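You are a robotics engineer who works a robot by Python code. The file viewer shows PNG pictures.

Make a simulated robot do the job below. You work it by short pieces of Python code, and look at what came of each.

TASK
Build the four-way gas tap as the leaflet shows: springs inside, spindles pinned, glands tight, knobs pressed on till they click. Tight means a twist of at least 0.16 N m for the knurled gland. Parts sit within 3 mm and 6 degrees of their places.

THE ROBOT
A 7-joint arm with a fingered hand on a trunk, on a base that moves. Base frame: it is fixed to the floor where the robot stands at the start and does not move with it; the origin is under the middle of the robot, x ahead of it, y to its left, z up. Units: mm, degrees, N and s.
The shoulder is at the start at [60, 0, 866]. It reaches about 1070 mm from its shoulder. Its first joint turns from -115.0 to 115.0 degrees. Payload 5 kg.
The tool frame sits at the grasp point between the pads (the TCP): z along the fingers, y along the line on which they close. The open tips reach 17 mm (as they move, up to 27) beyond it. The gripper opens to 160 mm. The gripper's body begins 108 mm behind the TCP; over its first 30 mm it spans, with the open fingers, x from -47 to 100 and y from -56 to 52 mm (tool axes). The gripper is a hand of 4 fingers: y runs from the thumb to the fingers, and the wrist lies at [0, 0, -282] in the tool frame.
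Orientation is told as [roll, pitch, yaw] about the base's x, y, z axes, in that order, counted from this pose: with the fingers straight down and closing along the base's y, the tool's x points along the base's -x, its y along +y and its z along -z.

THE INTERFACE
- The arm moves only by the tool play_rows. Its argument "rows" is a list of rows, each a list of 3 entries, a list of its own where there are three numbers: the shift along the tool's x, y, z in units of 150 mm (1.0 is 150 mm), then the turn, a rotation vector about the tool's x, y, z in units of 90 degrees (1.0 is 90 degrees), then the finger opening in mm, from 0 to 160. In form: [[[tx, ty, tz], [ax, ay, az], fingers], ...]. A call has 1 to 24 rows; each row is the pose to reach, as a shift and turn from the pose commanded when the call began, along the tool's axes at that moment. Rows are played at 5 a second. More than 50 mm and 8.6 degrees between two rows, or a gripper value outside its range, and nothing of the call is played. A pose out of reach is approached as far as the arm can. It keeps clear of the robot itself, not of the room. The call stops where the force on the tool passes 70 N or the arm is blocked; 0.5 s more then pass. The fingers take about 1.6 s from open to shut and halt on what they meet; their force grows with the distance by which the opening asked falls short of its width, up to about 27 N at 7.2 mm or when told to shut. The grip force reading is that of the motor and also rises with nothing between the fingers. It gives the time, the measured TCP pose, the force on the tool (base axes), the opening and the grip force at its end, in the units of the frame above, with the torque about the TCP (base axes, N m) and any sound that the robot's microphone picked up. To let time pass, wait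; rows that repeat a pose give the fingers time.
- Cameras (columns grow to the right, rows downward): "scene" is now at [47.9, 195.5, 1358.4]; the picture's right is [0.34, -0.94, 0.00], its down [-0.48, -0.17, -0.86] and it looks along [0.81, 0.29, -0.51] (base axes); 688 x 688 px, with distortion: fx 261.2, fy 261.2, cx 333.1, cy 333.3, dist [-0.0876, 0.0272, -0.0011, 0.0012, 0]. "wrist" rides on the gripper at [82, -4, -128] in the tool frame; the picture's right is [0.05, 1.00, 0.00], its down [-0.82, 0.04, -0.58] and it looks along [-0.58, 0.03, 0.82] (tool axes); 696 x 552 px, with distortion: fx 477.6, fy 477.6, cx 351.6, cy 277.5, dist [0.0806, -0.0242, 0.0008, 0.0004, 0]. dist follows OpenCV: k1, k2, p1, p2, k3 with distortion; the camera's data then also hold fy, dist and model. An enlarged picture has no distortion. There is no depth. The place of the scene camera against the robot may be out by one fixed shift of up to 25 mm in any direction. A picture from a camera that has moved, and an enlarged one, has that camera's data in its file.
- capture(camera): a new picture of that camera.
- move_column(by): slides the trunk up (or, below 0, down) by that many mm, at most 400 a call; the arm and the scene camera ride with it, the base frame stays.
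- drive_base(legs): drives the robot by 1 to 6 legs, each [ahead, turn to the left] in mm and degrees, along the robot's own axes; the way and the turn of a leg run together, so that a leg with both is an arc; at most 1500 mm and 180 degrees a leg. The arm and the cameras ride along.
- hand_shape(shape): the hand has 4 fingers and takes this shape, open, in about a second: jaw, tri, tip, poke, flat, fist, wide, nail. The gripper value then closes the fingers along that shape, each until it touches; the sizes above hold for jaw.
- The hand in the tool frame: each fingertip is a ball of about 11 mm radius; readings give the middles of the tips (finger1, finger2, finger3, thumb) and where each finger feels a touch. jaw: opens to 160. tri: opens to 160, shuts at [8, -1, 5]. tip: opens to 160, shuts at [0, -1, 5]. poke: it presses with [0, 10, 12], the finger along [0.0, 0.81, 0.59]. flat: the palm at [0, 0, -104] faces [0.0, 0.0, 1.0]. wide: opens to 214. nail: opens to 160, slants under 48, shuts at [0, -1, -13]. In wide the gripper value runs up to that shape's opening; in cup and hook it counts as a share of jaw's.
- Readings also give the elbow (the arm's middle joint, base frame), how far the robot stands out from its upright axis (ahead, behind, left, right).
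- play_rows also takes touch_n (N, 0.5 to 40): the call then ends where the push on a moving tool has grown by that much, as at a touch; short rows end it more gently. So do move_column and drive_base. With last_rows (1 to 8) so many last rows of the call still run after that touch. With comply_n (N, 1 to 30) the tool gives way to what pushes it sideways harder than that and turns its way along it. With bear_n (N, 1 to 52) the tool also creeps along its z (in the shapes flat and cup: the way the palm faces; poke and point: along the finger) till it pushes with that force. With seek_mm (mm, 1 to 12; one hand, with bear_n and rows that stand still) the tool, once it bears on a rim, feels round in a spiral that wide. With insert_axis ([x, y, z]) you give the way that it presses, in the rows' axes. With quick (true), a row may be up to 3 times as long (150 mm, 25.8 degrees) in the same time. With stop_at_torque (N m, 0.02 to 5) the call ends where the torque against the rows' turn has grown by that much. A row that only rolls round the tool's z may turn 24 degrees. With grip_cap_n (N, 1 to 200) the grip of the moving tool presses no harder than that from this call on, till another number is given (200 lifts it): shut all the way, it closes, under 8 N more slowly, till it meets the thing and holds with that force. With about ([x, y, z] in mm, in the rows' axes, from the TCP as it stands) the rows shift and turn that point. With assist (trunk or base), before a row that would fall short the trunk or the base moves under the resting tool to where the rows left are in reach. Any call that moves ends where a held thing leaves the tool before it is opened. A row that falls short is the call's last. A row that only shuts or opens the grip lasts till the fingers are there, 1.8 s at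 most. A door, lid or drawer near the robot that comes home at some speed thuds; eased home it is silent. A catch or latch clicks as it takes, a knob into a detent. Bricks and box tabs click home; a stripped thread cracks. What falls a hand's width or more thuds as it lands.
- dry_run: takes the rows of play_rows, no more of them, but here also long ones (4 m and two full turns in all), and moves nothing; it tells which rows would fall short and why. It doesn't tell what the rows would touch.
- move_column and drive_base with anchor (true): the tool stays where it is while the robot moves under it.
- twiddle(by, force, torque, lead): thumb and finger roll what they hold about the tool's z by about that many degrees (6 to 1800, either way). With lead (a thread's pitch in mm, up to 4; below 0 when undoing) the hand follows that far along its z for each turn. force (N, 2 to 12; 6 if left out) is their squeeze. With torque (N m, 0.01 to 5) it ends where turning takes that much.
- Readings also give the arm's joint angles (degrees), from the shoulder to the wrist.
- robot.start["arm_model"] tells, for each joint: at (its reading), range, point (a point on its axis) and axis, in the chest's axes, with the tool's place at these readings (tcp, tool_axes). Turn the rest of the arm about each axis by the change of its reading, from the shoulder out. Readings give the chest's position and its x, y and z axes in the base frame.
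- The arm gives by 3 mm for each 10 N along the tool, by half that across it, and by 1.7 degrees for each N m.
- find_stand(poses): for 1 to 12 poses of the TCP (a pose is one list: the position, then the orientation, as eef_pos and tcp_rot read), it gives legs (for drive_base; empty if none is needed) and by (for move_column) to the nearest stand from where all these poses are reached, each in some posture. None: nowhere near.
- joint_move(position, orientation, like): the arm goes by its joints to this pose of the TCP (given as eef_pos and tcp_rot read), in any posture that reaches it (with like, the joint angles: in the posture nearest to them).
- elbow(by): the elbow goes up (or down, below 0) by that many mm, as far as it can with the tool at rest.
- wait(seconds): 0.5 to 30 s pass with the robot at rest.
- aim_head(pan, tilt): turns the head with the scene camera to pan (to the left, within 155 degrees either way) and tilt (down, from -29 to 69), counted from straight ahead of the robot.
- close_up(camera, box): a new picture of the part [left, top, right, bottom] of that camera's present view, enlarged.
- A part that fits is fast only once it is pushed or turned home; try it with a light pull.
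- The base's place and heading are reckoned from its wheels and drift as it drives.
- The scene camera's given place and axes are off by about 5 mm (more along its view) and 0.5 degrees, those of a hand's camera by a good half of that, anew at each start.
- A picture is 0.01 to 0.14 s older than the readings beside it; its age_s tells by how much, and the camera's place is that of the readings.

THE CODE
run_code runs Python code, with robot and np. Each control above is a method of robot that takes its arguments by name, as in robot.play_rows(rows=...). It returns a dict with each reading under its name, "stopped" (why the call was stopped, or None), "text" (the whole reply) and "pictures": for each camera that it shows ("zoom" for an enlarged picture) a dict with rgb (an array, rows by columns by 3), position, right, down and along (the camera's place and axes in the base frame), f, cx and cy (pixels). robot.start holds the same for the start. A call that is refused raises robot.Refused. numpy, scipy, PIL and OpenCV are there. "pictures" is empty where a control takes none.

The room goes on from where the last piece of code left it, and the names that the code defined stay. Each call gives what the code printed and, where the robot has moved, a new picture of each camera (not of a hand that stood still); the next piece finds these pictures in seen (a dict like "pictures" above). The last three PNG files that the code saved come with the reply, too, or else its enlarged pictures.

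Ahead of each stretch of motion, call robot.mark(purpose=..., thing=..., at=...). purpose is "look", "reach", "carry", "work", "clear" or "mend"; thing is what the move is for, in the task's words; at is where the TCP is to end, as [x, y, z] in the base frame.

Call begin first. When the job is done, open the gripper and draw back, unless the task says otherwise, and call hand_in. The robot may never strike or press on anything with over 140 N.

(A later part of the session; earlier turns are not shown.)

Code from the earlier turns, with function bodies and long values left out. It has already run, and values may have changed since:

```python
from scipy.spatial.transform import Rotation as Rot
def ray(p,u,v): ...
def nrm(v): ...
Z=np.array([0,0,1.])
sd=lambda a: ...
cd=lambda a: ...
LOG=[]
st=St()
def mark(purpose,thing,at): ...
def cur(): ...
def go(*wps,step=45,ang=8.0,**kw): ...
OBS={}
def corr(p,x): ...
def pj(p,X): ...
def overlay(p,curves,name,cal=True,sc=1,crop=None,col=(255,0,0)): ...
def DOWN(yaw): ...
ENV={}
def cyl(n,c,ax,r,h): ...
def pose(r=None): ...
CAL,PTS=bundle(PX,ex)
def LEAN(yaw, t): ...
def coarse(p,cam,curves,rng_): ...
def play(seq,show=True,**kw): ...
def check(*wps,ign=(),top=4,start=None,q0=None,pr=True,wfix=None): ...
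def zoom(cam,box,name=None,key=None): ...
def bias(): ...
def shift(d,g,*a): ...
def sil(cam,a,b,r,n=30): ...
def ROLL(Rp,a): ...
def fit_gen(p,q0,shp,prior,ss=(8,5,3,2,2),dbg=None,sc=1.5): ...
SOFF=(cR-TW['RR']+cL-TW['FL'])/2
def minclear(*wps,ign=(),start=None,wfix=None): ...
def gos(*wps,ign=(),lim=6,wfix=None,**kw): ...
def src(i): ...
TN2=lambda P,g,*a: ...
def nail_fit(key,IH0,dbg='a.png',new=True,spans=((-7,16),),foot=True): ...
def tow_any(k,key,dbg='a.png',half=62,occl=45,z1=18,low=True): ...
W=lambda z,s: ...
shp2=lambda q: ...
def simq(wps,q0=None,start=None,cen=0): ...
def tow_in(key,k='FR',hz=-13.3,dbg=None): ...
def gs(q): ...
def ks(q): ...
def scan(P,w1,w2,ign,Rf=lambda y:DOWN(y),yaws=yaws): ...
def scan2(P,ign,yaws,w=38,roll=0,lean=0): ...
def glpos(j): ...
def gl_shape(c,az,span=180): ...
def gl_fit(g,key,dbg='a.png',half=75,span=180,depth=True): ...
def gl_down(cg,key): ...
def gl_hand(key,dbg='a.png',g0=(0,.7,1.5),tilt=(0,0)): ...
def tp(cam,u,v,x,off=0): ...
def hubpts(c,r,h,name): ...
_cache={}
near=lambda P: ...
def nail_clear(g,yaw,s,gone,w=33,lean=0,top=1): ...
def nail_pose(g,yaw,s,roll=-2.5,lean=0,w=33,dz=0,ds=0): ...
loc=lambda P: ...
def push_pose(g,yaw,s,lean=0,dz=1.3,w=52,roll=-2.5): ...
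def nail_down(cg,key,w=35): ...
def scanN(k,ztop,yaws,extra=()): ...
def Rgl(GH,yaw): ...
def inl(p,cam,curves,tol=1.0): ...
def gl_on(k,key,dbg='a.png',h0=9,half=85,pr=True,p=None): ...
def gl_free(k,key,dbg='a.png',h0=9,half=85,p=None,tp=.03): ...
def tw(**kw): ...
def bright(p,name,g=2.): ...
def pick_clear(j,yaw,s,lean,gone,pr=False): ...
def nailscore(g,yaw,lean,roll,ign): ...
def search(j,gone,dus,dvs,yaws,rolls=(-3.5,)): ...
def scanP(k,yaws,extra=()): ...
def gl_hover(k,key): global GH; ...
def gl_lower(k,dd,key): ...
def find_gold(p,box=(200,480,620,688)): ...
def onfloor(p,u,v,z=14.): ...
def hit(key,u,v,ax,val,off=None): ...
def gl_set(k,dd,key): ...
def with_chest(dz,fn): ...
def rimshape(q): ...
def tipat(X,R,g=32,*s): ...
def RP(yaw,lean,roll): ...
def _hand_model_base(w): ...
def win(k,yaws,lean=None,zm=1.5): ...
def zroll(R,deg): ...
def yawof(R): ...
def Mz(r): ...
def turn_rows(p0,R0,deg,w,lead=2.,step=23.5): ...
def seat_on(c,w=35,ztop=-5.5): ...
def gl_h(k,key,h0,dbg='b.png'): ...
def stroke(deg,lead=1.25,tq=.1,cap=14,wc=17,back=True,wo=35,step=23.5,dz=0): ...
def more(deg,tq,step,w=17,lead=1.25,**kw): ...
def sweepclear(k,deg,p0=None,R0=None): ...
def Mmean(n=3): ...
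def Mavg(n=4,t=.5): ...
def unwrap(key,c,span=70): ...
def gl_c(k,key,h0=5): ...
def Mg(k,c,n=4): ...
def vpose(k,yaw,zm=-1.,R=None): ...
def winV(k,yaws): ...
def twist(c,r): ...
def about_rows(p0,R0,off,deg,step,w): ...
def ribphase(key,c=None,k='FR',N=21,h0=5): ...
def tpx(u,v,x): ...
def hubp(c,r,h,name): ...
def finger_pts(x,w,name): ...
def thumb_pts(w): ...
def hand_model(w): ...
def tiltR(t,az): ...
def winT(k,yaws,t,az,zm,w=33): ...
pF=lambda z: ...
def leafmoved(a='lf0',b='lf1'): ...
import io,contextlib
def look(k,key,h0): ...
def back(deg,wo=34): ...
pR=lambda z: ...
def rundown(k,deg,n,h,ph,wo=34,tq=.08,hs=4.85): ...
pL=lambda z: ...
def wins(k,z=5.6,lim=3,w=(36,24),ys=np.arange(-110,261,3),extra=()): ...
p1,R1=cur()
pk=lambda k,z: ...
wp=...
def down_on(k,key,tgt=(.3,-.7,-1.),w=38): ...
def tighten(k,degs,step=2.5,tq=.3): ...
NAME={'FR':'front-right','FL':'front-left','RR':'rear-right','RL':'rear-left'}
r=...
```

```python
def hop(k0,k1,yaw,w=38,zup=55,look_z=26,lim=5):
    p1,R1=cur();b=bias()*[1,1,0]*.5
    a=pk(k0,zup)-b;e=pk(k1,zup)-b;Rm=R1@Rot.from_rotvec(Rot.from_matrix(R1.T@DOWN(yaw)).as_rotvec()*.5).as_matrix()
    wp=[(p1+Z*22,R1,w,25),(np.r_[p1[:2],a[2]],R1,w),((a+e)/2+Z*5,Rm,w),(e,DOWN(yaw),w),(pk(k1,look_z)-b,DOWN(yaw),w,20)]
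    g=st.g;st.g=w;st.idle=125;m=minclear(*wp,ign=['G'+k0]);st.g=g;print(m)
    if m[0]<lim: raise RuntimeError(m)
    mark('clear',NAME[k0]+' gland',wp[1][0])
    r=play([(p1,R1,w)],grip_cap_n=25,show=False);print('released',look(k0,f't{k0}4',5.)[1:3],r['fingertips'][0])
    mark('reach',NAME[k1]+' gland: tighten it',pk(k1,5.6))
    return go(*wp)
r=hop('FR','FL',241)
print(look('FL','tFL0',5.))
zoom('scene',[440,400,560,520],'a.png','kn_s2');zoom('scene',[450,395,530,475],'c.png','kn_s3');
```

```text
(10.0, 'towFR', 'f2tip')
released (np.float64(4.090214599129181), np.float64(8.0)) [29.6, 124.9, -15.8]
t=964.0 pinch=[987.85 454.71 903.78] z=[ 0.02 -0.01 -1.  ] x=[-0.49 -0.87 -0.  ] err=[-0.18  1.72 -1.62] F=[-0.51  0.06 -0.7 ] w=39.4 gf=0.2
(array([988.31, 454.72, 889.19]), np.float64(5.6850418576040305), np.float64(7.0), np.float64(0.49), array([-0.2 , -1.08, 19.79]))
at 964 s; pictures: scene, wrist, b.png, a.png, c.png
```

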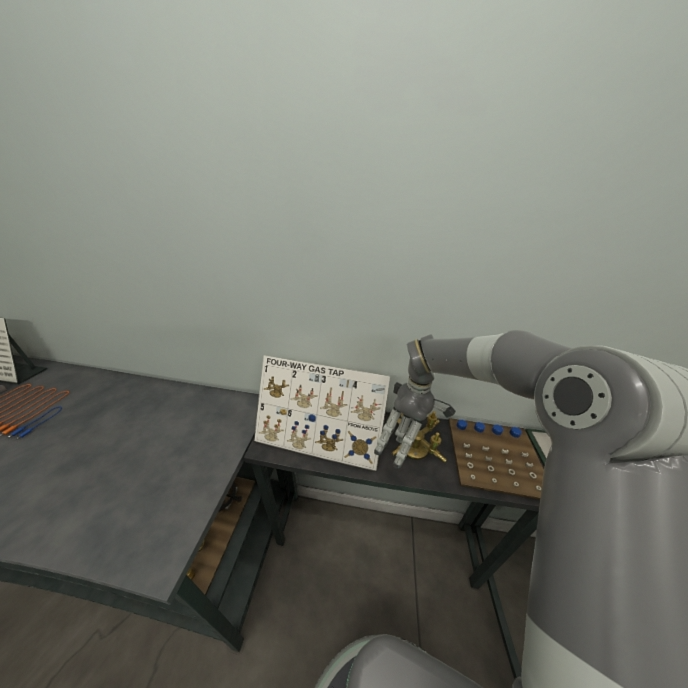

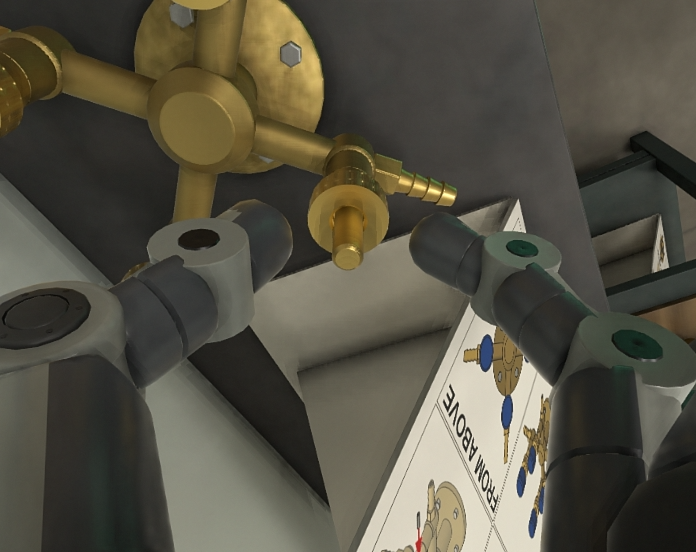

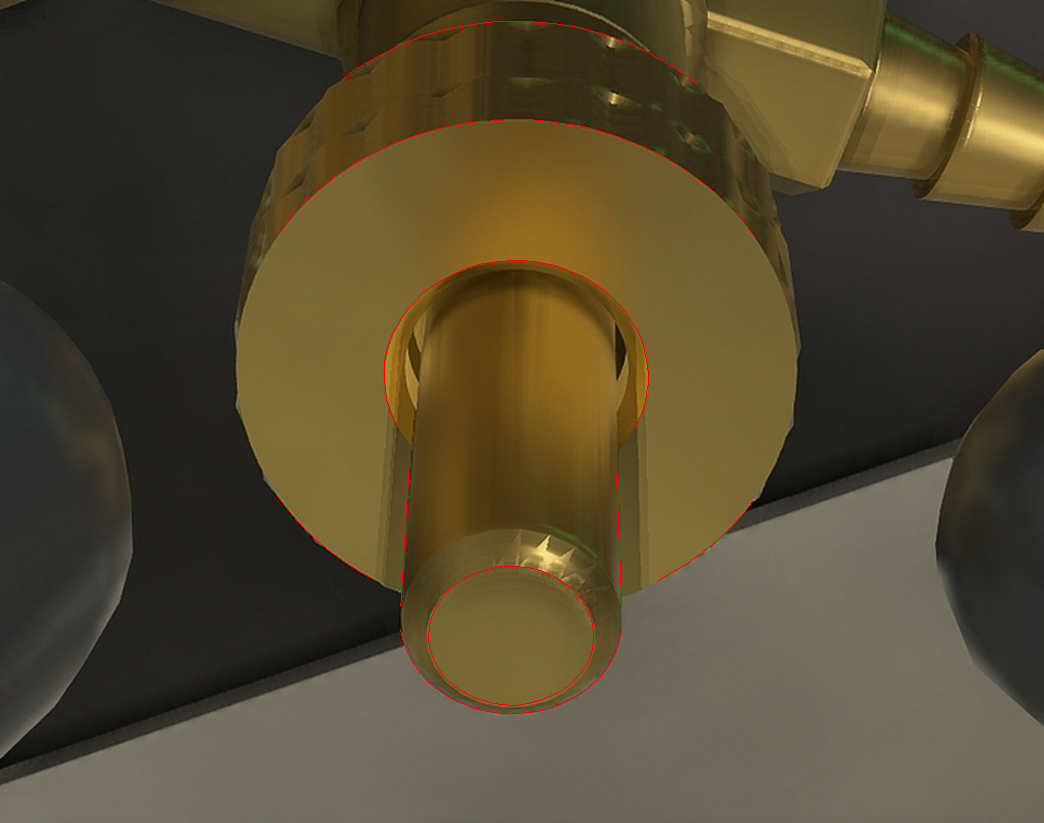

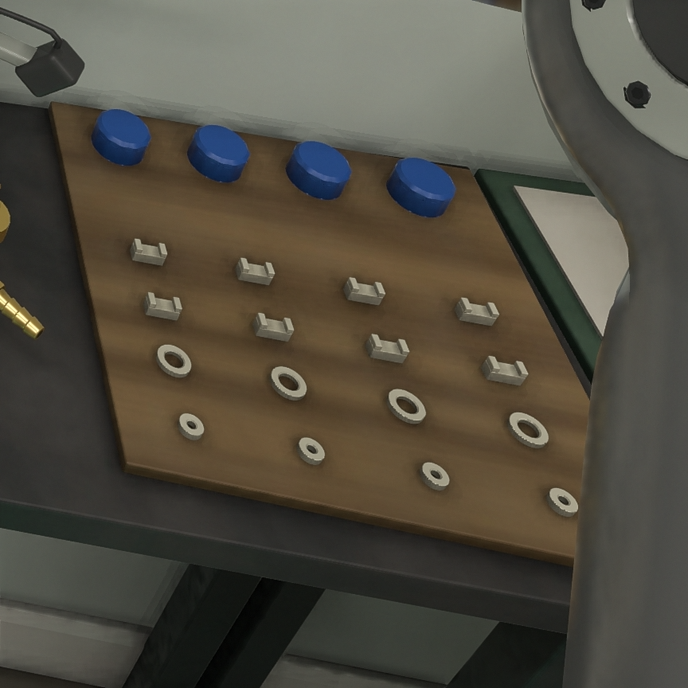

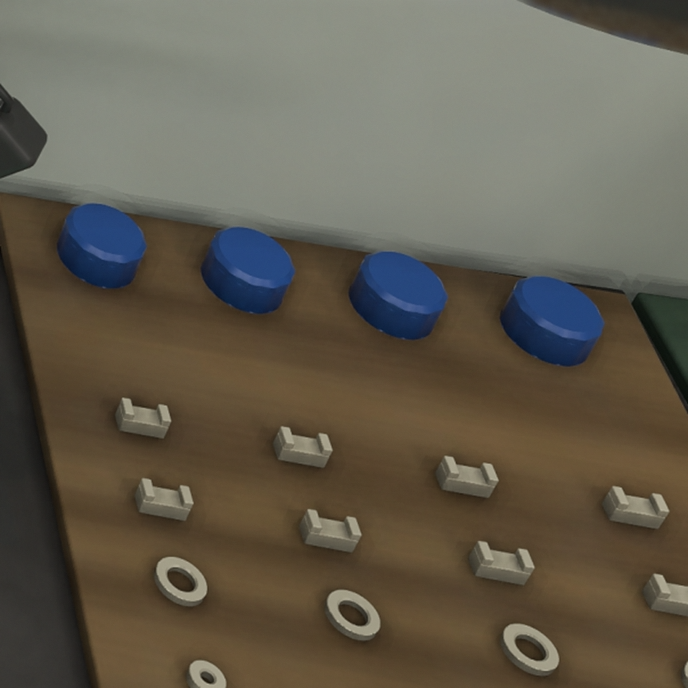

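```python
r=down_on('FL','tFL0',tgt=(.8,-.5,-1.8))
if not r['stopped']: r=tighten('FL',[19])
```

```text
down None [0.1, 0.1, 0.1]
open   5.54 7.3 0.45 [ 0.97 -0.16 -1.51]
shut   26.1 12.4 [-1.0, 0.7, -0.8] [0.0, 0.04, 0.02] [None, [1.0, 14.5, 6.0], None, [1.0, -15.0, 4.4]]
t=969.1 w,gf,M (25.0, 26.5, [0.01, 0.03, 0.23]) turned 18.5 F=[2.1, 1.8, -0.3] stop=None sound=None touch=[None, [0.0, 14.2, 5.5], None, [1.2, -15.5, 4.6]]
turned 5.3 18.0 0.53 [ 1.27 -0.13 -1.77] gland turned 7.3 twist (np.float64(0.22842426906583285), array([-2.6 , -0.94,  0.31])) None
at 969 s; pictures: scene, wrist, b.png
```

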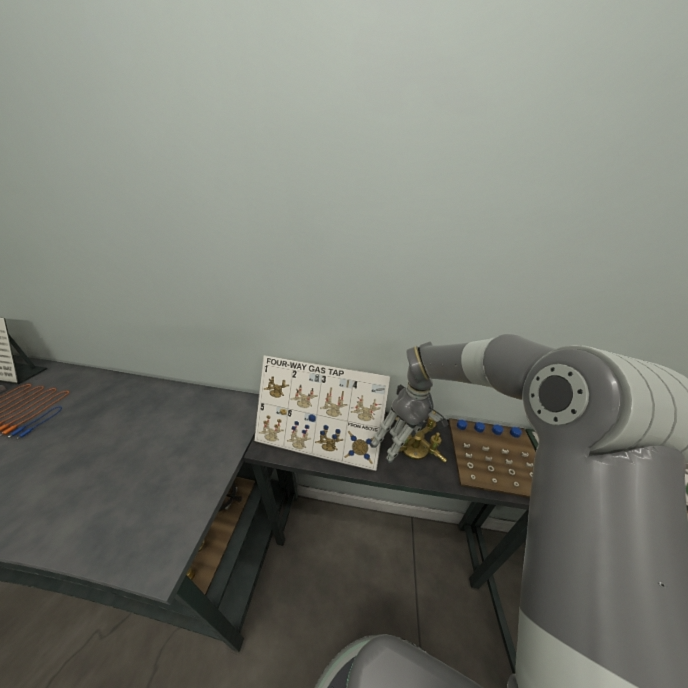

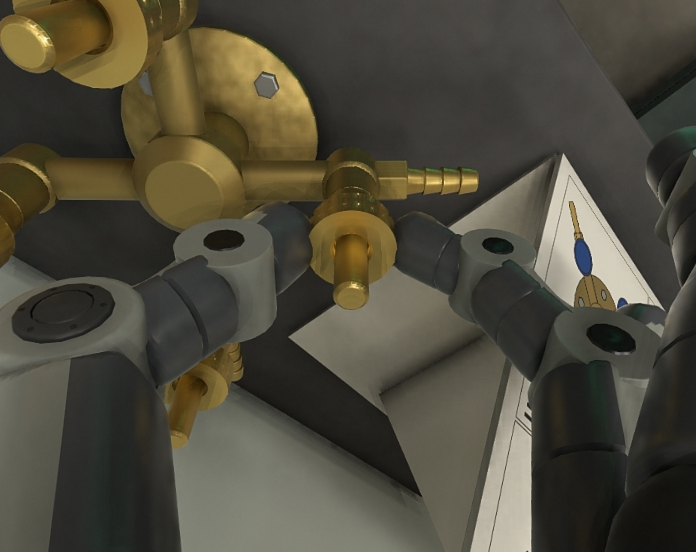

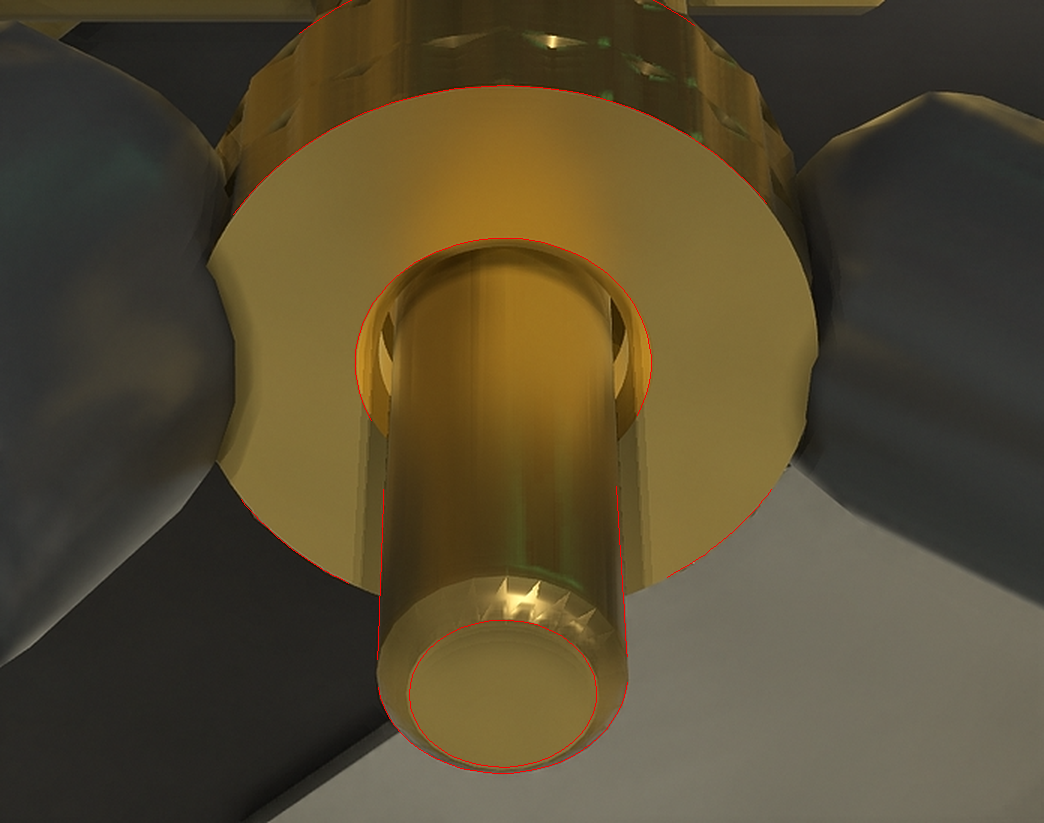

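```python
r=hop('FL','RR',227)
print(look('RR','tRR0',5.))
```

```text
(7.3, 'SFL', 'f2nail')
released (np.float64(5.530599310790509), np.float64(17.8)) [30.3, 123.3, -14.2]
t=972.6 pinch=[1076.9   366.71  905.5 ] z=[ 0.01 -0.01 -1.  ] x=[-0.68 -0.73 -0.  ] err=[0.86 0.9  0.1 ] F=[-0.6   0.41 -1.2 ] w=38.6 gf=0.0
(array([1076.6 ,  367.28,  891.32]), np.float64(5.912930520743248), np.float64(1.4), np.float64(0.56), array([-0.14, -0.13, 19.38]))
at 973 s; pictures: scene, wrist, b.png
```

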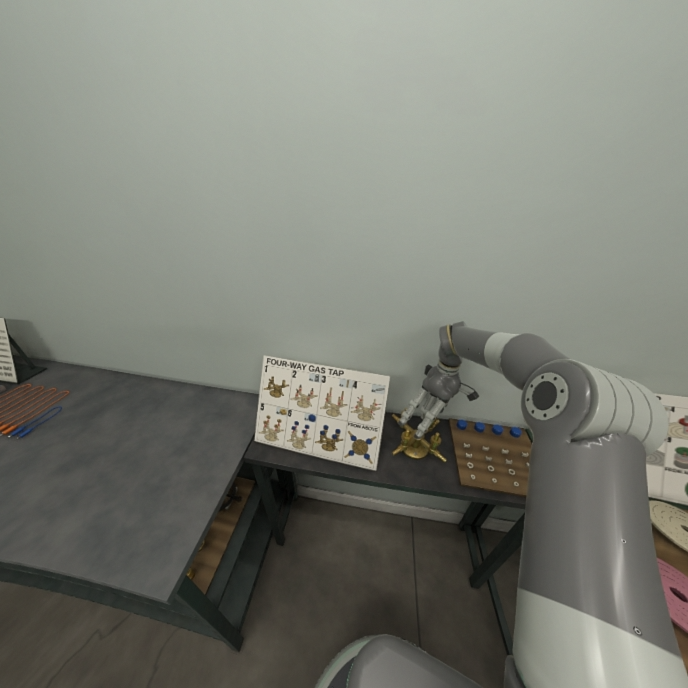

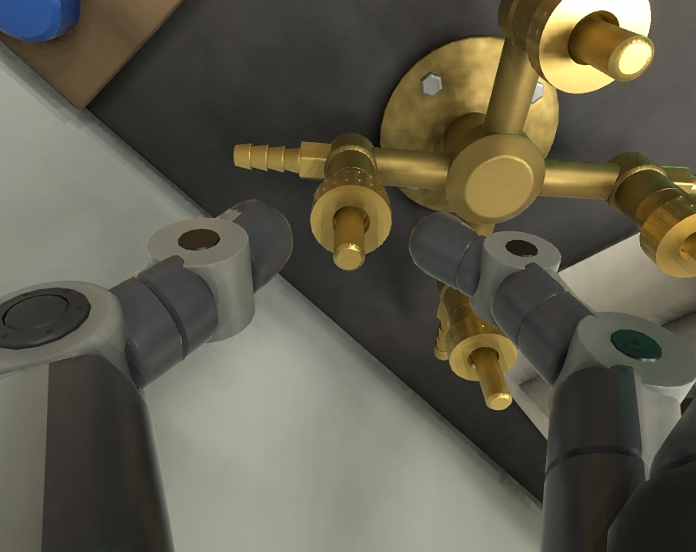

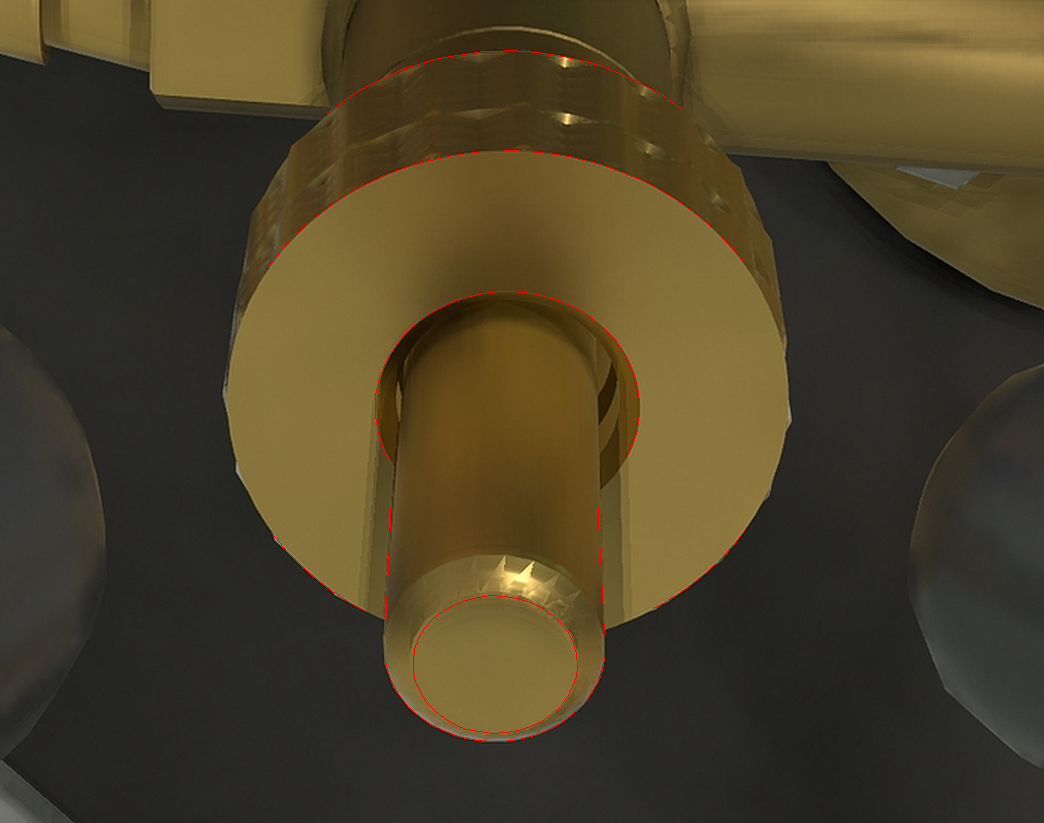

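```python
c,h,ph,qual,ct=look('RR','tRR0',5.);R=pose()[1];d=R@(ct-np.array((.3,-.5,-.8)));p1,R1=cur()
r=go((p1+d+Z*8,DOWN(228.5),38,12),(p1+d,DOWN(229.3),38,8),show=False);print(r['stopped'],r['force'],yawof(pose()[1]))
c,h,ph,qual,ct=look('RR','tRR1',5.);print('open',h,ph,qual,ct)
mark('work','rear-right gland: tighten it',cur()[0])
p1,R1=cur();r=play([(p1,R1,10),(p1,R1,10)],grip_cap_n=200,show=False);print(r['grip_width'],r['finger_force'],r['force'],r['moment'],r['touch'],r['fingertips'])
if not r['stopped'] and np.linalg.norm(r['force'])<10:
    r,done=more(11.5,.3,2,w=10)
    c,h,ph2,qual,ct=look('RR','tRR2',5.);print('turned',round(h,2),ph2,qual,ct,'gland turned',round((ph-ph2+4)%18-4,1),'twist',twist(c,r),r.get('heard'),r['fingertips'])
```

```text
None [0.3, 0.4, -0.4] -130.59047468249113
open 6.092912186441289 1.4 0.52 [ 0.8  -0.42 -0.62]
23.3 27.4 [0.2, 0.2, -0.9] [0.05, 0.05, -0.04] [None, [0.9, 13.8, 5.6], None, [-1.0, -15.7, 3.7]] [[29.9, 104.8, -0.5], [-0.1, 21.4, 6.2], [-30.0, 105.3, 0.4], [-0.3, -23.5, 4.2]]
t=977.2 w,gf,M (23.2, 27.0, [0.0, 0.05, 0.2]) turned 11.1 F=[0.3, -0.7, 0.6] stop=None sound=None touch=[None, [0.0, 13.4, 5.9], None, [-0.1, -14.7, 3.4]]
turned 5.73 14.3 0.53 [ 0.54 -0.37 -1.01] gland turned 5.1 twist (np.float64(0.19980510441180904), array([ 0.41, -0.64, -0.61])) None [[30.4, 97.0, 4.2], [-0.1, 21.4, 6.2], [-30.1, 95.1, 3.8], [-0.3, -23.5, 4.2]]
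at 977 s; pictures: scene, wrist, b.png
```

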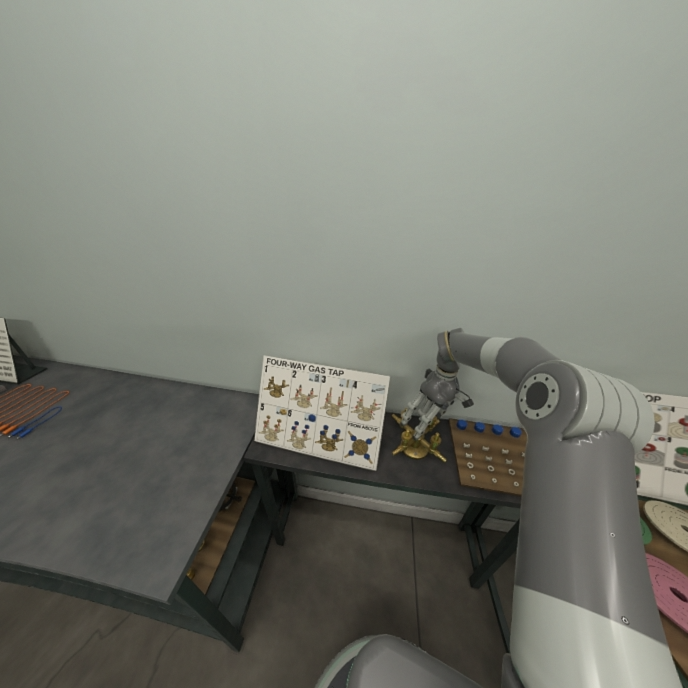

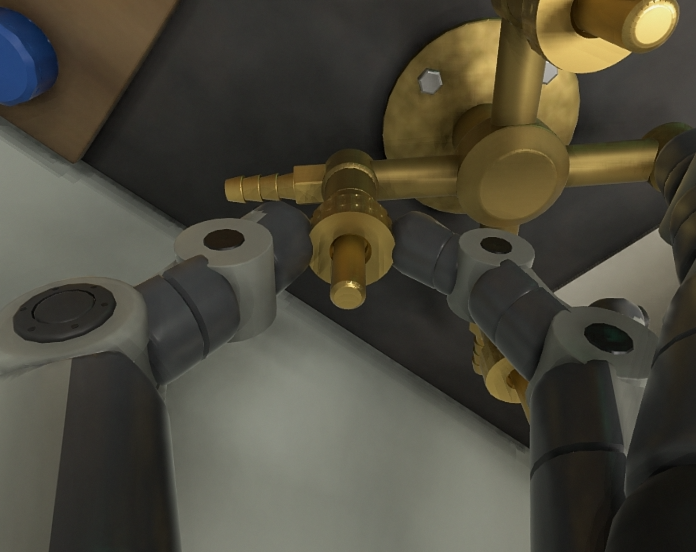

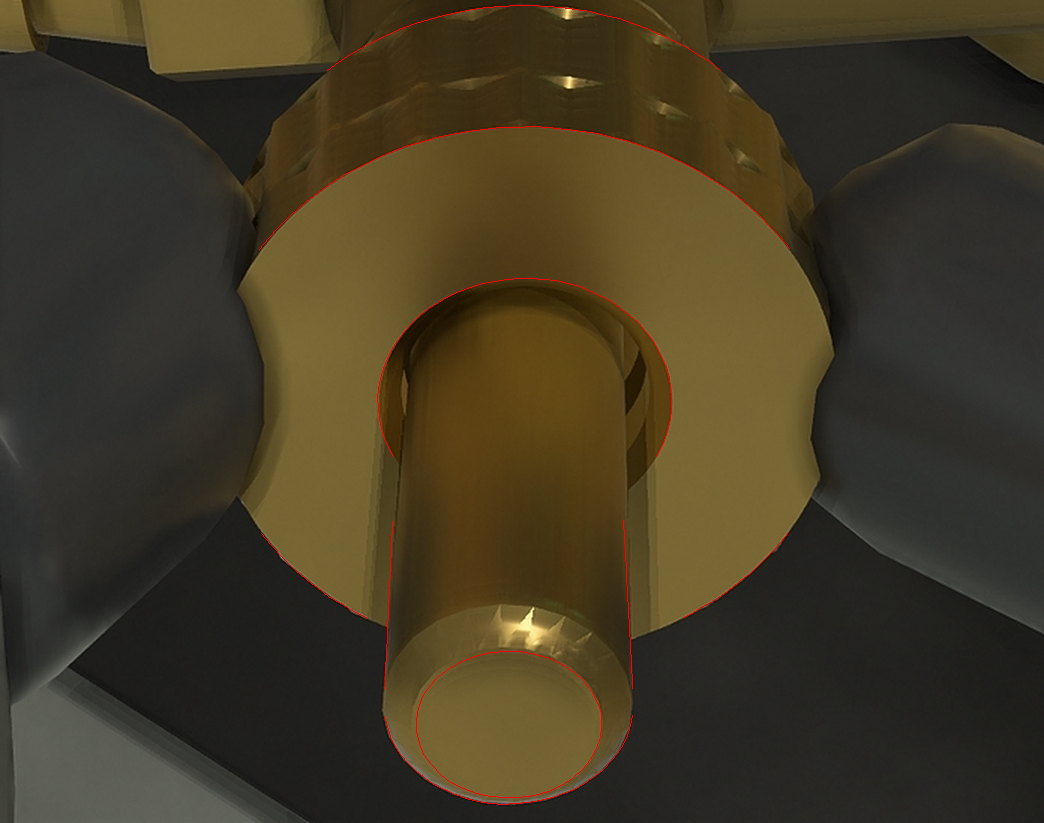

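```python
Mg('RR',c,3)
print(np.mean([l['moment'][2] for l in LOG if l['clock']>860 and l['finger_force']<1]),np.std([l['moment'][2] for l in LOG if l['clock']>860 and l['finger_force']<1]))
```

```text
Mz [0.23 0.19 0.25] about gland 0.223 F tool [ 0.46 -0.27 -0.4 ]
-0.0025925925925925934 0.01837723885934115
at 979 s; pictures: scene, wrist
```

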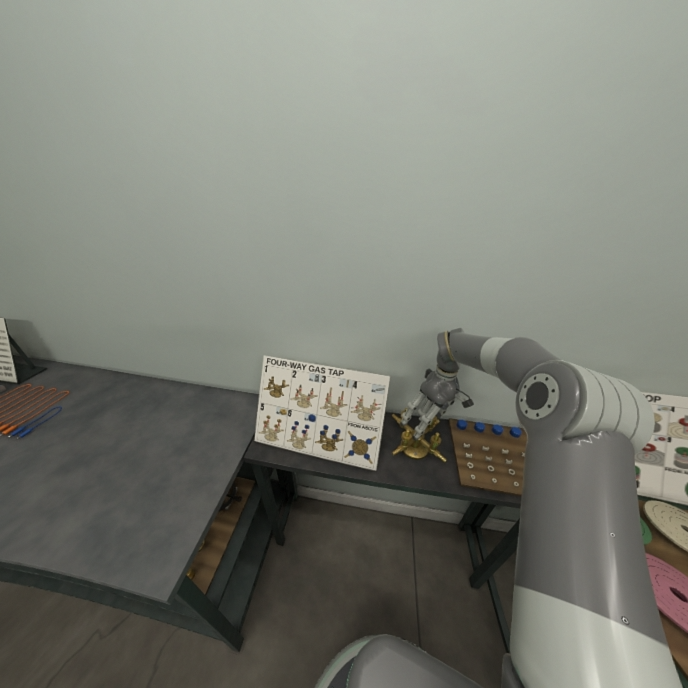

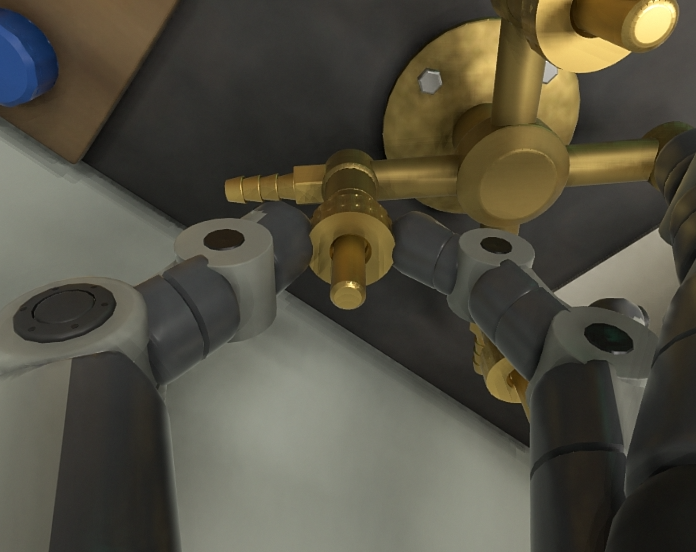

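```python
def knob_curves(cam,b,a=Z,parts='tcsb',R_=17.,H=20.,ch=2.4,rt=14.5):
    a=nrm(a);vd=b-cam['position'];x=nrm(-(vd-a*(vd@a)));y=np.cross(a,x)
    A=lambda a0,a1,n=30:np.outer(cd(np.linspace(a0,a1,n)),x)+np.outer(sd(np.linspace(a0,a1,n)),y)
    o=[]
    if 't' in parts: o.append(b+a*H+rt*A(-180,180,70))
    if 'c' in parts: o.append(b+a*(H-ch)+R_*A(-110,110,50))
    if 's' in parts: o+=sil(cam,b+a*1.5,b+a*(H-ch-1),R_,12)
    if 'b' in parts: o.append(b+R_*A(-78,78,40))
    return o
def fit_knob(p,b0,prior=(.01,.01,20),dbg=None,parts='tcsb',rng=60):
    cam=corr(p,CAL);b0=np.array(b0,float);d,_=coarse(p,cam,knob_curves(cam,b0,Z,parts),rng)
    uv=pj(cam,b0+Z*10)+d;o,dd=ray(cam,*uv);b=o+dd*(b0[2]+10-o[2])/dd[2]-Z*10
    return fit_gen(p,b,lambda q:knob_curves(cam,q,Z,parts),prior,dbg=dbg)
p=OBS['kn_s3'];KN=[]
for uv in[(102,233),(248,256),(398,281),(552,306)]:
    b0=hit('kn_s3',*uv,2,810,off=np.zeros(3))-Z*20
    q,e=fit_knob(p,b0,rng=15);KN.append(q);print(q,e,q-SOFF)
overlay(p,[c_ for q in KN for c_ in knob_curves(corr(p,CAL),q)],'a.png',sc=1.5)
for nm_,uv in dict(RLc=(50,102),FLc=(124,463),RRc=(471,168),crB0=(149,250),crA0=(163,304),crB3=(477,309),crA3=(506,368)).items(): print(nm_,hit('kn_s2',*uv,2,790 if nm_[2]=='c' else 797))
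print('FRc',hit('kn_s0',681,577,2,790))
print([ (k,ENV[k][1]) for k in('crA3','crB3','sock0','cup0','sock3','cup3')])
```

```text
[1144.8   237.23  790.  ] 0.277033557245489 [1144.57  234.38  788.72]
[1142.87  175.03  790.  ] 0.26321233351259976 [1142.63  172.17  788.72]
[1140.89  112.81  790.  ] 0.2516003097072116 [1140.66  109.95  788.72]
[1138.92   50.6   790.  ] 0.253402850087956 [1138.69   47.74  788.72]
RLc [1174.4  273.3  790. ]
FLc [915.7 282.7 790. ]
RRc [1168.5    2.1  790. ]
crB0 [1054.6  237.6  797. ]
crA0 [1016.6  238.8  797. ]
crB3 [1049.    51.4  797. ]
crA3 [1011.   52.  797.]
FRc [908.9  12.6 790. ]
[('crA3', array([1011.42,   61.39,  797.  ])), ('crB3', array([1049.11,   60.41,  797.  ])), ('sock0', array([943.01, 249.25, 790.  ])), ('cup0', array([983. , 248.2, 790. ])), ('sock3', array([938.14,  63.31, 790.  ])), ('cup3', array([978.13,  62.26, 790.  ]))]
at 979 s; pictures: a.png
```

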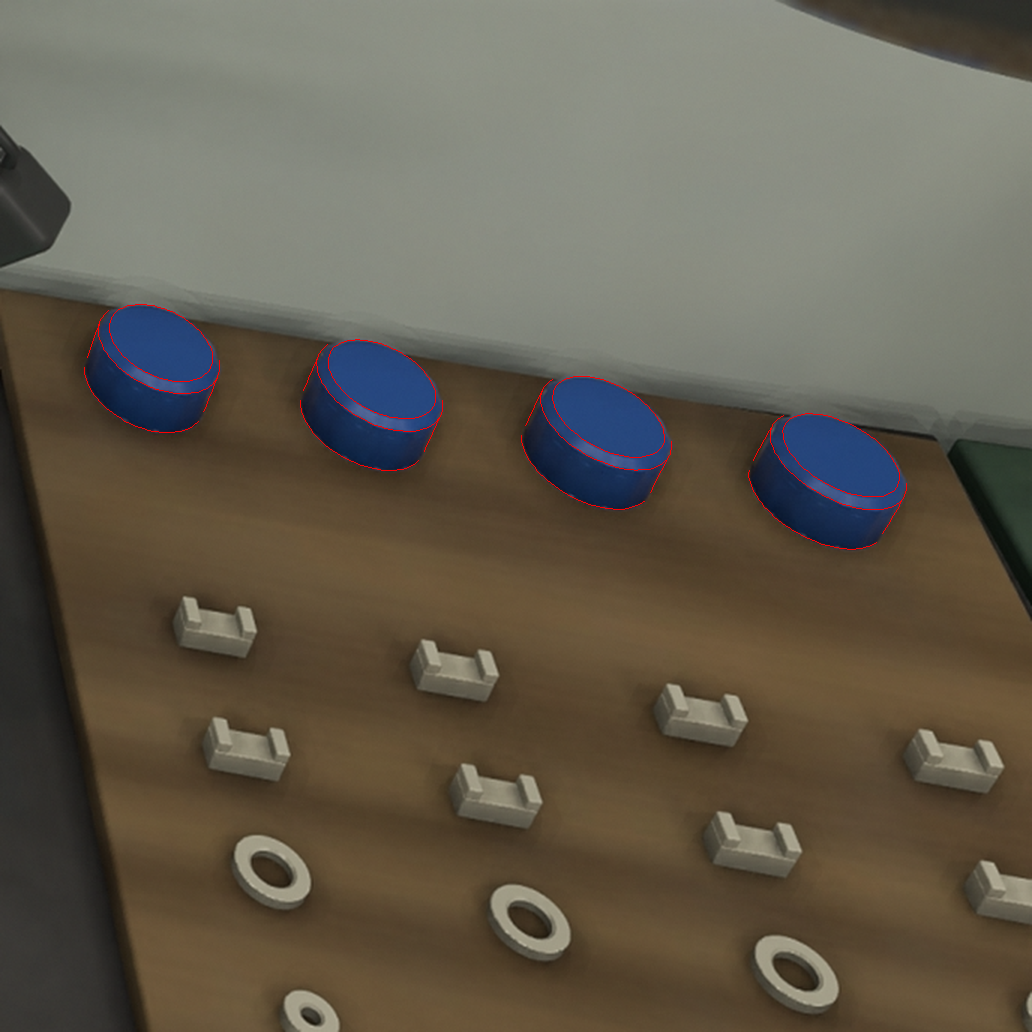

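```python
KB=[np.r_[q[:2]+[-1.5,-2.4],790.] for q in KN]
for i in range(4):
    cyl(f'knob{i}',KB[i],Z,17,20)
    for n in('sock','cup','crA','crB'):
        e=list(ENV[f'{n}{i}']);e[1]=e[1]+np.array([0,-9.1,0]);ENV[f'{n}{i}']=tuple(e)
e=list(ENV['board']);e[1]=e[1]+np.array([-.5,-9.1,0]);ENV['board']=tuple(e)
st.shape='tip';st.idle=125
C_,r_,nm=hand_model(36)
import collections
for n in collections.OrderedDict.fromkeys(nm):
    i=[k for k,a in enumerate(nm) if a==n];print(n,len(i),(C_[i]-r_[i,None]).min(0).round(),(C_[i]+r_[i,None]).max(0).round())
print([(C_[k].round(),r_[k]) for k,a in enumerate(nm) if a=='f1'])
print([(l['clock'],l['finger_force'],l['fingertips'][0]) for l in LOG if l.get('shape') in('tip','nail') and .8<l['finger_force']<9][:60])
for l in LOG:
    if 199<l['clock']<204 or 258<l['clock']<263 or 375<l['clock']<380: print(l['clock'],l['force'],l['stopped'],l.get('heard'))
```

```text
f1 27 [  16.   20. -122.] [ 44. 135.  -2.]
f3 27 [ -44.   20. -122.] [-16. 135.  -2.]
palm 33 [ -47.  -56. -168.] [  47.   52. -102.]
cam 2 [  53.  -26. -159.] [ 117.   18. -115.]
flange 12 [ -48.  -48. -273.] [  48.   48. -131.]
wrist 1 [ -66.  -66. -338.] [  66.   66. -206.]
box 2 [ -83.  -13. -151.] [ -42.   13. -125.]
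thumbtip 1 [-12. -43.  -8.] [ 12. -18.  16.]
thumbnail 3 [ -6. -43.   6.] [  6. -32.  19.]
thumb 14 [-12. -75. -64.] [ 12. -18.  16.]
thumbhub 90 [-12. -54. -28.] [ 12. -29.  -3.]
thumbbig 90 [-16. -79. -68.] [ 16. -47. -36.]
thumbprox 13 [ -15.  -78. -123.] [ 15. -20. -37.]
f2tip 1 [-11.  18.  -5.] [11. 40. 17.]
f2nail 2 [-5. 25. 16.] [ 5. 29. 20.]
f2 14 [-10.  18. -62.] [10. 69. 16.]
f2hub 90 [-12.  35. -25.] [12. 57. -3.]
f2big 90 [-13.  47. -63.] [ 13.  71. -39.]
f2prox 13 [ -12.   21. -120.] [ 12.  71. -39.]
[(array([  30.,   33., -108.]), np.float64(13.5)), (array([  30.,   36., -104.]), np.float64(13.442307692307692)), (array([  30.,   40., -101.]), np.float64(13.384615384615385)), (array([ 30.,  43., -97.]), np.float64(13.326923076923077)), (array([ 30.,  47., -94.]), np.float64(13.26923076923077)), (array([ 30.,  50., -90.]), np.float64(13.211538461538462)), (array([ 30.,  54., -86.]), np.float64(13.153846153846153)), (array([ 30.,  57., -83.]), np.float64(13.096153846153847)), (array([ 30.,  61., -79.]), np.float64(13.038461538461538)), (array([ 30.,  64., -75.]), np.float64(12.98076923076923)), (array([ 30.,  68., -72.]), np.float64(12.923076923076923)), (array([ 30.,  71., -68.]), np.float64(12.865384615384615)), (array([ 30.,  75., -65.]), np.float64(12.807692307692308)), (array([ 30.,  78., -61.]), np.float64(12.75)), (array([ 30.,  81., -57.]), np.float64(12.692307692307692)), (array([ 30.,  85., -54.]), np.float64(12.634615384615385)), (array([ 30.,  88., -50.]), np.float64(12.576923076923077)), (array([ 30.,  92., -47.]), np.float64(12.51923076923077)), (array([ 30.,  95., -43.]), np.float64(12.461538461538462)), (array([ 30.,  99., -39.]), np.float64(12.403846153846153)), (array([ 30., 102., -36.]), np.float64(12.346153846153847)), (array([ 30., 106., -32.]),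 np.float64(12.288461538461538)), (array([ 30., 109., -28.]), np.float64(12.23076923076923)), (array([ 30., 113., -25.]), np.float64(12.173076923076923)), (array([ 30., 116., -21.]), np.float64(12.115384615384615)), (array([ 30., 120., -18.]), np.float64(12.057692307692308)), (array([ 30., 123., -14.]), np.float64(12.0))]
[(6.6, 1.8, [29.6, 123.7, -15.7]), (34.9, 3.8, [30.4, 117.0, -8.1]), (36.6, 3.8, [30.2, 104.9, -0.8]), (38.5, 4.1, [29.7, 123.3, -13.4]), (62.7, 5.4, [30.5, 124.9, -14.8]), (63.9, 4.9, [30.1, 100.5, 1.4]), (65.9, 5.1, [30.1, 100.5, 1.4]), (71.7, 4.9, [30.1, 100.5, 1.4]), (76.2, 5.2, [30.1, 100.5, 1.4]), (77.8, 5.5, [30.1, 100.5, 1.4]), (79.9, 5.2, [30.1, 100.5, 1.4]), (83.3, 5.7, [30.1, 100.5, 1.4]), (84.4, 5.2, [30.1, 100.5, 1.4]), (85.6, 5.2, [30.1, 100.5, 1.4]), (86.7, 2.3, [30.4, 112.7, -4.4]), (87.9, 2.2, [30.4, 114.9, -6.9]), (100.5, 3.2, [29.7, 114.6, -5.6]), (101.6, 2.9, [30.3, 110.5, -5.1]), (105.1, 2.7, [30.3, 110.5, -5.1]), (107.7, 3.6, [30.3, 110.5, -5.1]), (115.6, 3.6, [29.8, 114.2, -5.8]), (116.9, 3.4, [29.3, 111.0, -3.4]), (120.0, 3.2, [29.3, 111.0, -3.4]), (122.8, 2.5, [29.3, 111.0, -3.4]), (137.0, 3.3, [30.4, 116.0, -7.9]), (138.2, 2.8, [29.5, 111.2, -3.8]), (142.3, 2.8, [29.5, 111.2, -3.8]), (144.7, 2.5, [29.5, 111.2, -3.8]), (157.3, 4.2, [30.5, 112.0, -5.1]), (161.1, 4.3, [30.2, 106.8, -1.6]), (164.6, 4.3, [29.6, 105.1, -0.7]), (165.4, 4.3, [29.6, 105.1, -0.7]), (174.6, 6.2, [30.3, 98.0, 4.0]), (177.7, 6.3, [29.3, 95.5, 4.2]), (179.1, 5.8, [29.3, 95.5, 4.2]), (181.1, 6.4, [29.3, 95.5, 4.2]), (182.6, 6.1, [29.3, 95.5, 4.2]), (183.5, 6.2, [29.3, 95.5, 4.2]), (187.9, 4.6, [29.1, 107.1, -0.3]), (204.9, 4.6, [29.9, 108.4, -3.7]), (207.3, 5.3, [30.0, 100.5, 1.9]), (210.4, 5.3, [30.0, 100.5, 1.9]), (213.2, 4.8, [30.0, 100.5, 1.9]), (216.0, 4.9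, [30.0, 100.5, 1.9]), (225.0, 4.6, [29.6, 103.2, 0.4]), (228.2, 4.7, [29.6, 103.2, 0.4]), (230.9, 5.1, [29.6, 103.2, 0.4]), (239.9, 6.1, [29.4, 105.6, 0.0]), (242.9, 5.9, [29.6, 94.2, 3.6]), (244.1, 5.7, [29.6, 94.2, 3.6]), (246.3, 6.1, [29.6, 94.2, 3.6]), (246.9, 5.8, [29.6, 94.2, 3.6]), (266.1, 4.9, [30.2, 124.2, -15.6]), (268.0, 4.7, [30.7, 100.5, 2.8]), (270.9, 5.0, [30.7, 100.5, 2.8]), (274.2, 5.4, [30.7, 100.5, 2.8]), (282.5, 4.6, [30.1, 105.3, -0.7]), (285.5, 4.1, [29.5, 102.8, 0.0]), (288.4, 4.2, [29.5, 102.8, 0.0]), (296.6, 4.6, [30.5, 117.4, -8.2])]
200.7 [2.1, 3.9, -1.2] None None
202.8 [-1.0, 0.4, 2.5] None snap
262.0 [2.0, 4.6, -0.9] None snap
376.6 [-2.0, -0.5, 1.7] None None
378.8 [0.5, 3.0, 0.9] None snap
at 979 s; pictures: none, as the robot has not moved
```

```python
for l in LOG:
    if l.get('heard')=='snap': print(l['text'][:420].replace('\n',' | '),'\n')
i=0;hits=[]
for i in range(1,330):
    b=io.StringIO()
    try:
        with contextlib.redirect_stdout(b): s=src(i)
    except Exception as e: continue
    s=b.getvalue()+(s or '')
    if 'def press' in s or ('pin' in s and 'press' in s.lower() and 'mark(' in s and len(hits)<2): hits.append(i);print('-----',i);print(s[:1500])
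```

```text
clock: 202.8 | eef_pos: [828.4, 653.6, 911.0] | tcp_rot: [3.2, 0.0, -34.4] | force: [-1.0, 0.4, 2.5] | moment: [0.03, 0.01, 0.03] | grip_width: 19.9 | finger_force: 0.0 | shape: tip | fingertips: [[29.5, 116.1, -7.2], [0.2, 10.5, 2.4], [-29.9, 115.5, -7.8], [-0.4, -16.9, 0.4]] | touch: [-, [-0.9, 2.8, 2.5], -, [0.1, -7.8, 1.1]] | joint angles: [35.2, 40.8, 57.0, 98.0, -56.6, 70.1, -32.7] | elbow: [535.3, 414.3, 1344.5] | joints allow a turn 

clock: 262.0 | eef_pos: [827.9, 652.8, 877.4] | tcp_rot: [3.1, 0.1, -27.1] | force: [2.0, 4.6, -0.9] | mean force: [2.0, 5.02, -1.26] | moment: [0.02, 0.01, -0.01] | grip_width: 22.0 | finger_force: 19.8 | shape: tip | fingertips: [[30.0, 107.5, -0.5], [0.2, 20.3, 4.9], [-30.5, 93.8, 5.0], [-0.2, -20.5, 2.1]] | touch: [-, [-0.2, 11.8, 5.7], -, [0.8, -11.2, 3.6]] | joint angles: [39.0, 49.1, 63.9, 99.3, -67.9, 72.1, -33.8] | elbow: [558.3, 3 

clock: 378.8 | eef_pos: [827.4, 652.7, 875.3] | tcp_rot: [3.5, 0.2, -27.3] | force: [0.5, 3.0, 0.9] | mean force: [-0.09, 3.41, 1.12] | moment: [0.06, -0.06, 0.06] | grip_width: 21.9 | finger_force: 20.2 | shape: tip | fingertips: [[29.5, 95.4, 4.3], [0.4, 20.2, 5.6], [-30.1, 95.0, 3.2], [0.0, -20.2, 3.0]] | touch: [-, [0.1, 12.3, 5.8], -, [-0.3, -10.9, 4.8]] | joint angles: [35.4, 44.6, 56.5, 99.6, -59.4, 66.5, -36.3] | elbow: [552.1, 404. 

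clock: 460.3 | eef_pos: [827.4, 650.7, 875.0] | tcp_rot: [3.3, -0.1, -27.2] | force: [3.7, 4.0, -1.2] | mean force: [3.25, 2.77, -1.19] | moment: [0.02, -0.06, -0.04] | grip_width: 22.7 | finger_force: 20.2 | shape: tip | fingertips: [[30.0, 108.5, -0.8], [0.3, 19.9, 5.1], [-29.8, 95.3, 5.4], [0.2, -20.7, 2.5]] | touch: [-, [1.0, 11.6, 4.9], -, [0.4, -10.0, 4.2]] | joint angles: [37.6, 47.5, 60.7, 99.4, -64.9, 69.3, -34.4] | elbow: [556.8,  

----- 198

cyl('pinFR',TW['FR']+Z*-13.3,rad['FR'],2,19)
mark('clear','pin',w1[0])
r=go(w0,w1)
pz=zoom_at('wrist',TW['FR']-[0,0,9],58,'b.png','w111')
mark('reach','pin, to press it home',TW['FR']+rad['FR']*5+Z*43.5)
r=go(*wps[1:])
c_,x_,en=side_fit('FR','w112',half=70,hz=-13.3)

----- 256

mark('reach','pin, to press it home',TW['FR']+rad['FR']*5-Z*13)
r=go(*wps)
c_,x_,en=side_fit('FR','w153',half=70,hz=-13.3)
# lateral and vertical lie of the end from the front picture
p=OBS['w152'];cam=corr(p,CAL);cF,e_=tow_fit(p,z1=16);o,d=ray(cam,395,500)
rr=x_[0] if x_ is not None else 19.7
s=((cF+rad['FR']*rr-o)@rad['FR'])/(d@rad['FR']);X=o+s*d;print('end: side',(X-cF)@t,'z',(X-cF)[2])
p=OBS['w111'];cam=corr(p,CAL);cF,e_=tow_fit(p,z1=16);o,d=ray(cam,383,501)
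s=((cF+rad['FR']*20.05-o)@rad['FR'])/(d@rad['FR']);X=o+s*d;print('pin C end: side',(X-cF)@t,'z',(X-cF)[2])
at 979 s; pictures: none, as the robot has not moved
```

```python
_hm_v2=hand_model
def hand_model(w):
    if st.shape!='tip': return _hm_v2(w)
    key=('v3',round(w,1),st.idle)
    if key in _cache: return _cache[key]
    i0=st.idle;st.idle=125
    try: C_,r_,nm=_hm_v2(max(w,.1))
    finally: st.idle=i0
    keep=[i for i,n in enumerate(nm) if n not in('f1','f3')];S=[]
    y=st.idle;z=np.interp(y,[95,100.5,105,111,116,125],[4.7,1.9,-.3,-4,-7.5,-14.5])
    for x,n in((30,'f1'),(-30,'f3')):
        tip=np.array([x,y,z]);o=np.array([x,33,-108.]);d=nrm(tip-o);e=np.cross([1,0,0],d)
        S+=[(o+(tip-o)*a,13.5-2*a,n) for a in np.linspace(0,1,24)]+[(tip+d*12+[s,0,0],2,n+'nail') for s in(-3,3)]
    _cache[key]=(np.r_[C_[keep],[a[0] for a in S]],np.r_[r_[keep],[a[1] for a in S]],[nm[i] for i in keep]+[a[2] for a in S]);return _cache[key]
PC=np.array([0,-.7,5.2])
def RK(yaw,lean,roll=0):  # tool axes with the two pad centres level (roll 0); roll>0 lifts the finger side
    return ROLL(LEAN(yaw,lean),-(1.9+roll))
print((RK(190,14)@np.array([[0,-29.5,4.3],[0,27.5,6.2]]).T).T)
def tcp_at(P,R): return np.array(P,float)-R@PC
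def clr(p,R,w,idle,ign=(),skip=()):
    st.idle=idle;C_,r_,nm=hand_model(w);X=p+C_@R.T;out=[]
    m=np.array([not n.startswith(skip) for n in nm]) if skip else np.ones(len(nm),bool)
    for k,e in ENV.items():
        if k in ign: continue
        d=(e[0](X,*e[1:])-r_)
        if k in('board','table'): d=np.where([n.startswith(('thumb','f2')) for n in nm],99,d)
        d=np.where(m,d,99);i=d.argmin();out.append((round(float(d[i]),1),k,nm[i]))
    st.idle=125;return sorted(out)
for i in(3,2,1,0):
    ign=[f'knob{j}' for j in range(i,4)];res=[]
    for yaw in range(176,221,4):
        for lean in(10,12,14,16,18,20):
            R=RK(yaw,lean);p=tcp_at(KB[i]+Z*15.7,R)
            a=clr(p,R,40,125,ign)[0];b=clr(p,R,32,112,ign)[0];res.append((min(a[0],b[0]),yaw,lean,a,b))
    res.sort(reverse=True);print('knob',i);[print('  ',a) for a in res[:6]]
```

```text
[[  6.35 -28.67  -5.12]
 [ -3.55  27.49  -5.13]]
knob 3
   (3.4, 196, 20, (3.4, 'knob2', 'f2'), (5.4, 'mop', 'palm'))
   (3.3, 196, 18, (3.3, 'knob2', 'f2'), (5.0, 'wall', 'box'))
   (2.6, 200, 18, (2.6, 'mop', 'flange'), (2.6, 'mop', 'flange'))
   (2.5, 200, 20, (2.5, 'mop', 'flange'), (2.5, 'mop', 'flange'))
   (1.6, 192, 20, (1.6, 'knob2', 'f2'), (4.1, 'knob2', 'f2'))
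   (1.4, 192, 18, (1.4, 'knob2', 'f2'), (3.9, 'knob2', 'f2'))
knob 2
   (5.0, 200, 20, (5.0, 'crB0', 'f1nail'), (6.5, 'board', 'f1nail'))
   (4.4, 204, 20, (7.4, 'wall', 'thumbbig'), (4.4, 'crB1', 'f1'))
   (3.6, 204, 18, (3.6, 'wall', 'box'), (3.6, 'wall', 'box'))
   (3.4, 196, 20, (3.4, 'knob1', 'f2'), (5.9, 'knob1', 'f2'))
   (3.2, 200, 18, (3.2, 'wall', 'box'), (3.2, 'wall', 'box'))
   (3.0, 196, 18, (3.0, 'wall', 'box'), (3.0, 'wall', 'box'))
knob 1
   (5.5, 200, 20, (5.5, 'knob0', 'f2'), (6.4, 'wall', 'box'))
   (4.8, 204, 20, (5.4, 'wall', 'thumbbig'), (4.8, 'crB0', 'f1'))
   (3.4, 196, 20, (3.4, 'knob0', 'f2'), (5.9, 'knob0', 'f2'))
   (1.6, 204, 18, (1.6, 'wall', 'box'), (1.6, 'wall', 'box'))
   (1.5, 192, 20, (1.5, 'knob0', 'f2'), (4.1, 'knob0', 'f2'))
   (1.3, 200, 18, (1.3, 'wall', 'box'), (1.3, 'wall', 'box'))
knob 0
   (2.0, 196, 20, (2.0, 'towbRR', 'f1'), (4.4, 'wall', 'box'))
   (-0.0, 200, 20, (3.0, 'nozRR', 'f3'), (-0.0, 'nozRR', 'f3'))
   (-0.5, 192, 20, (-0.5, 'towbRR', 'f1'), (4.4, 'wall', 'box'))
   (-0.7, 200, 18, (-0.7, 'wall', 'box'), (-0.7, 'wall', 'box'))
   (-0.9, 196, 18, (-0.9, 'wall', 'box'), (-0.9, 'wall', 'box'))
   (-1.7, 192, 18, (-1.7, 'nutRR', 'f1'), (-1.0, 'wall', 'box'))
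at 979 s; pictures: none, as the robot has not moved
```

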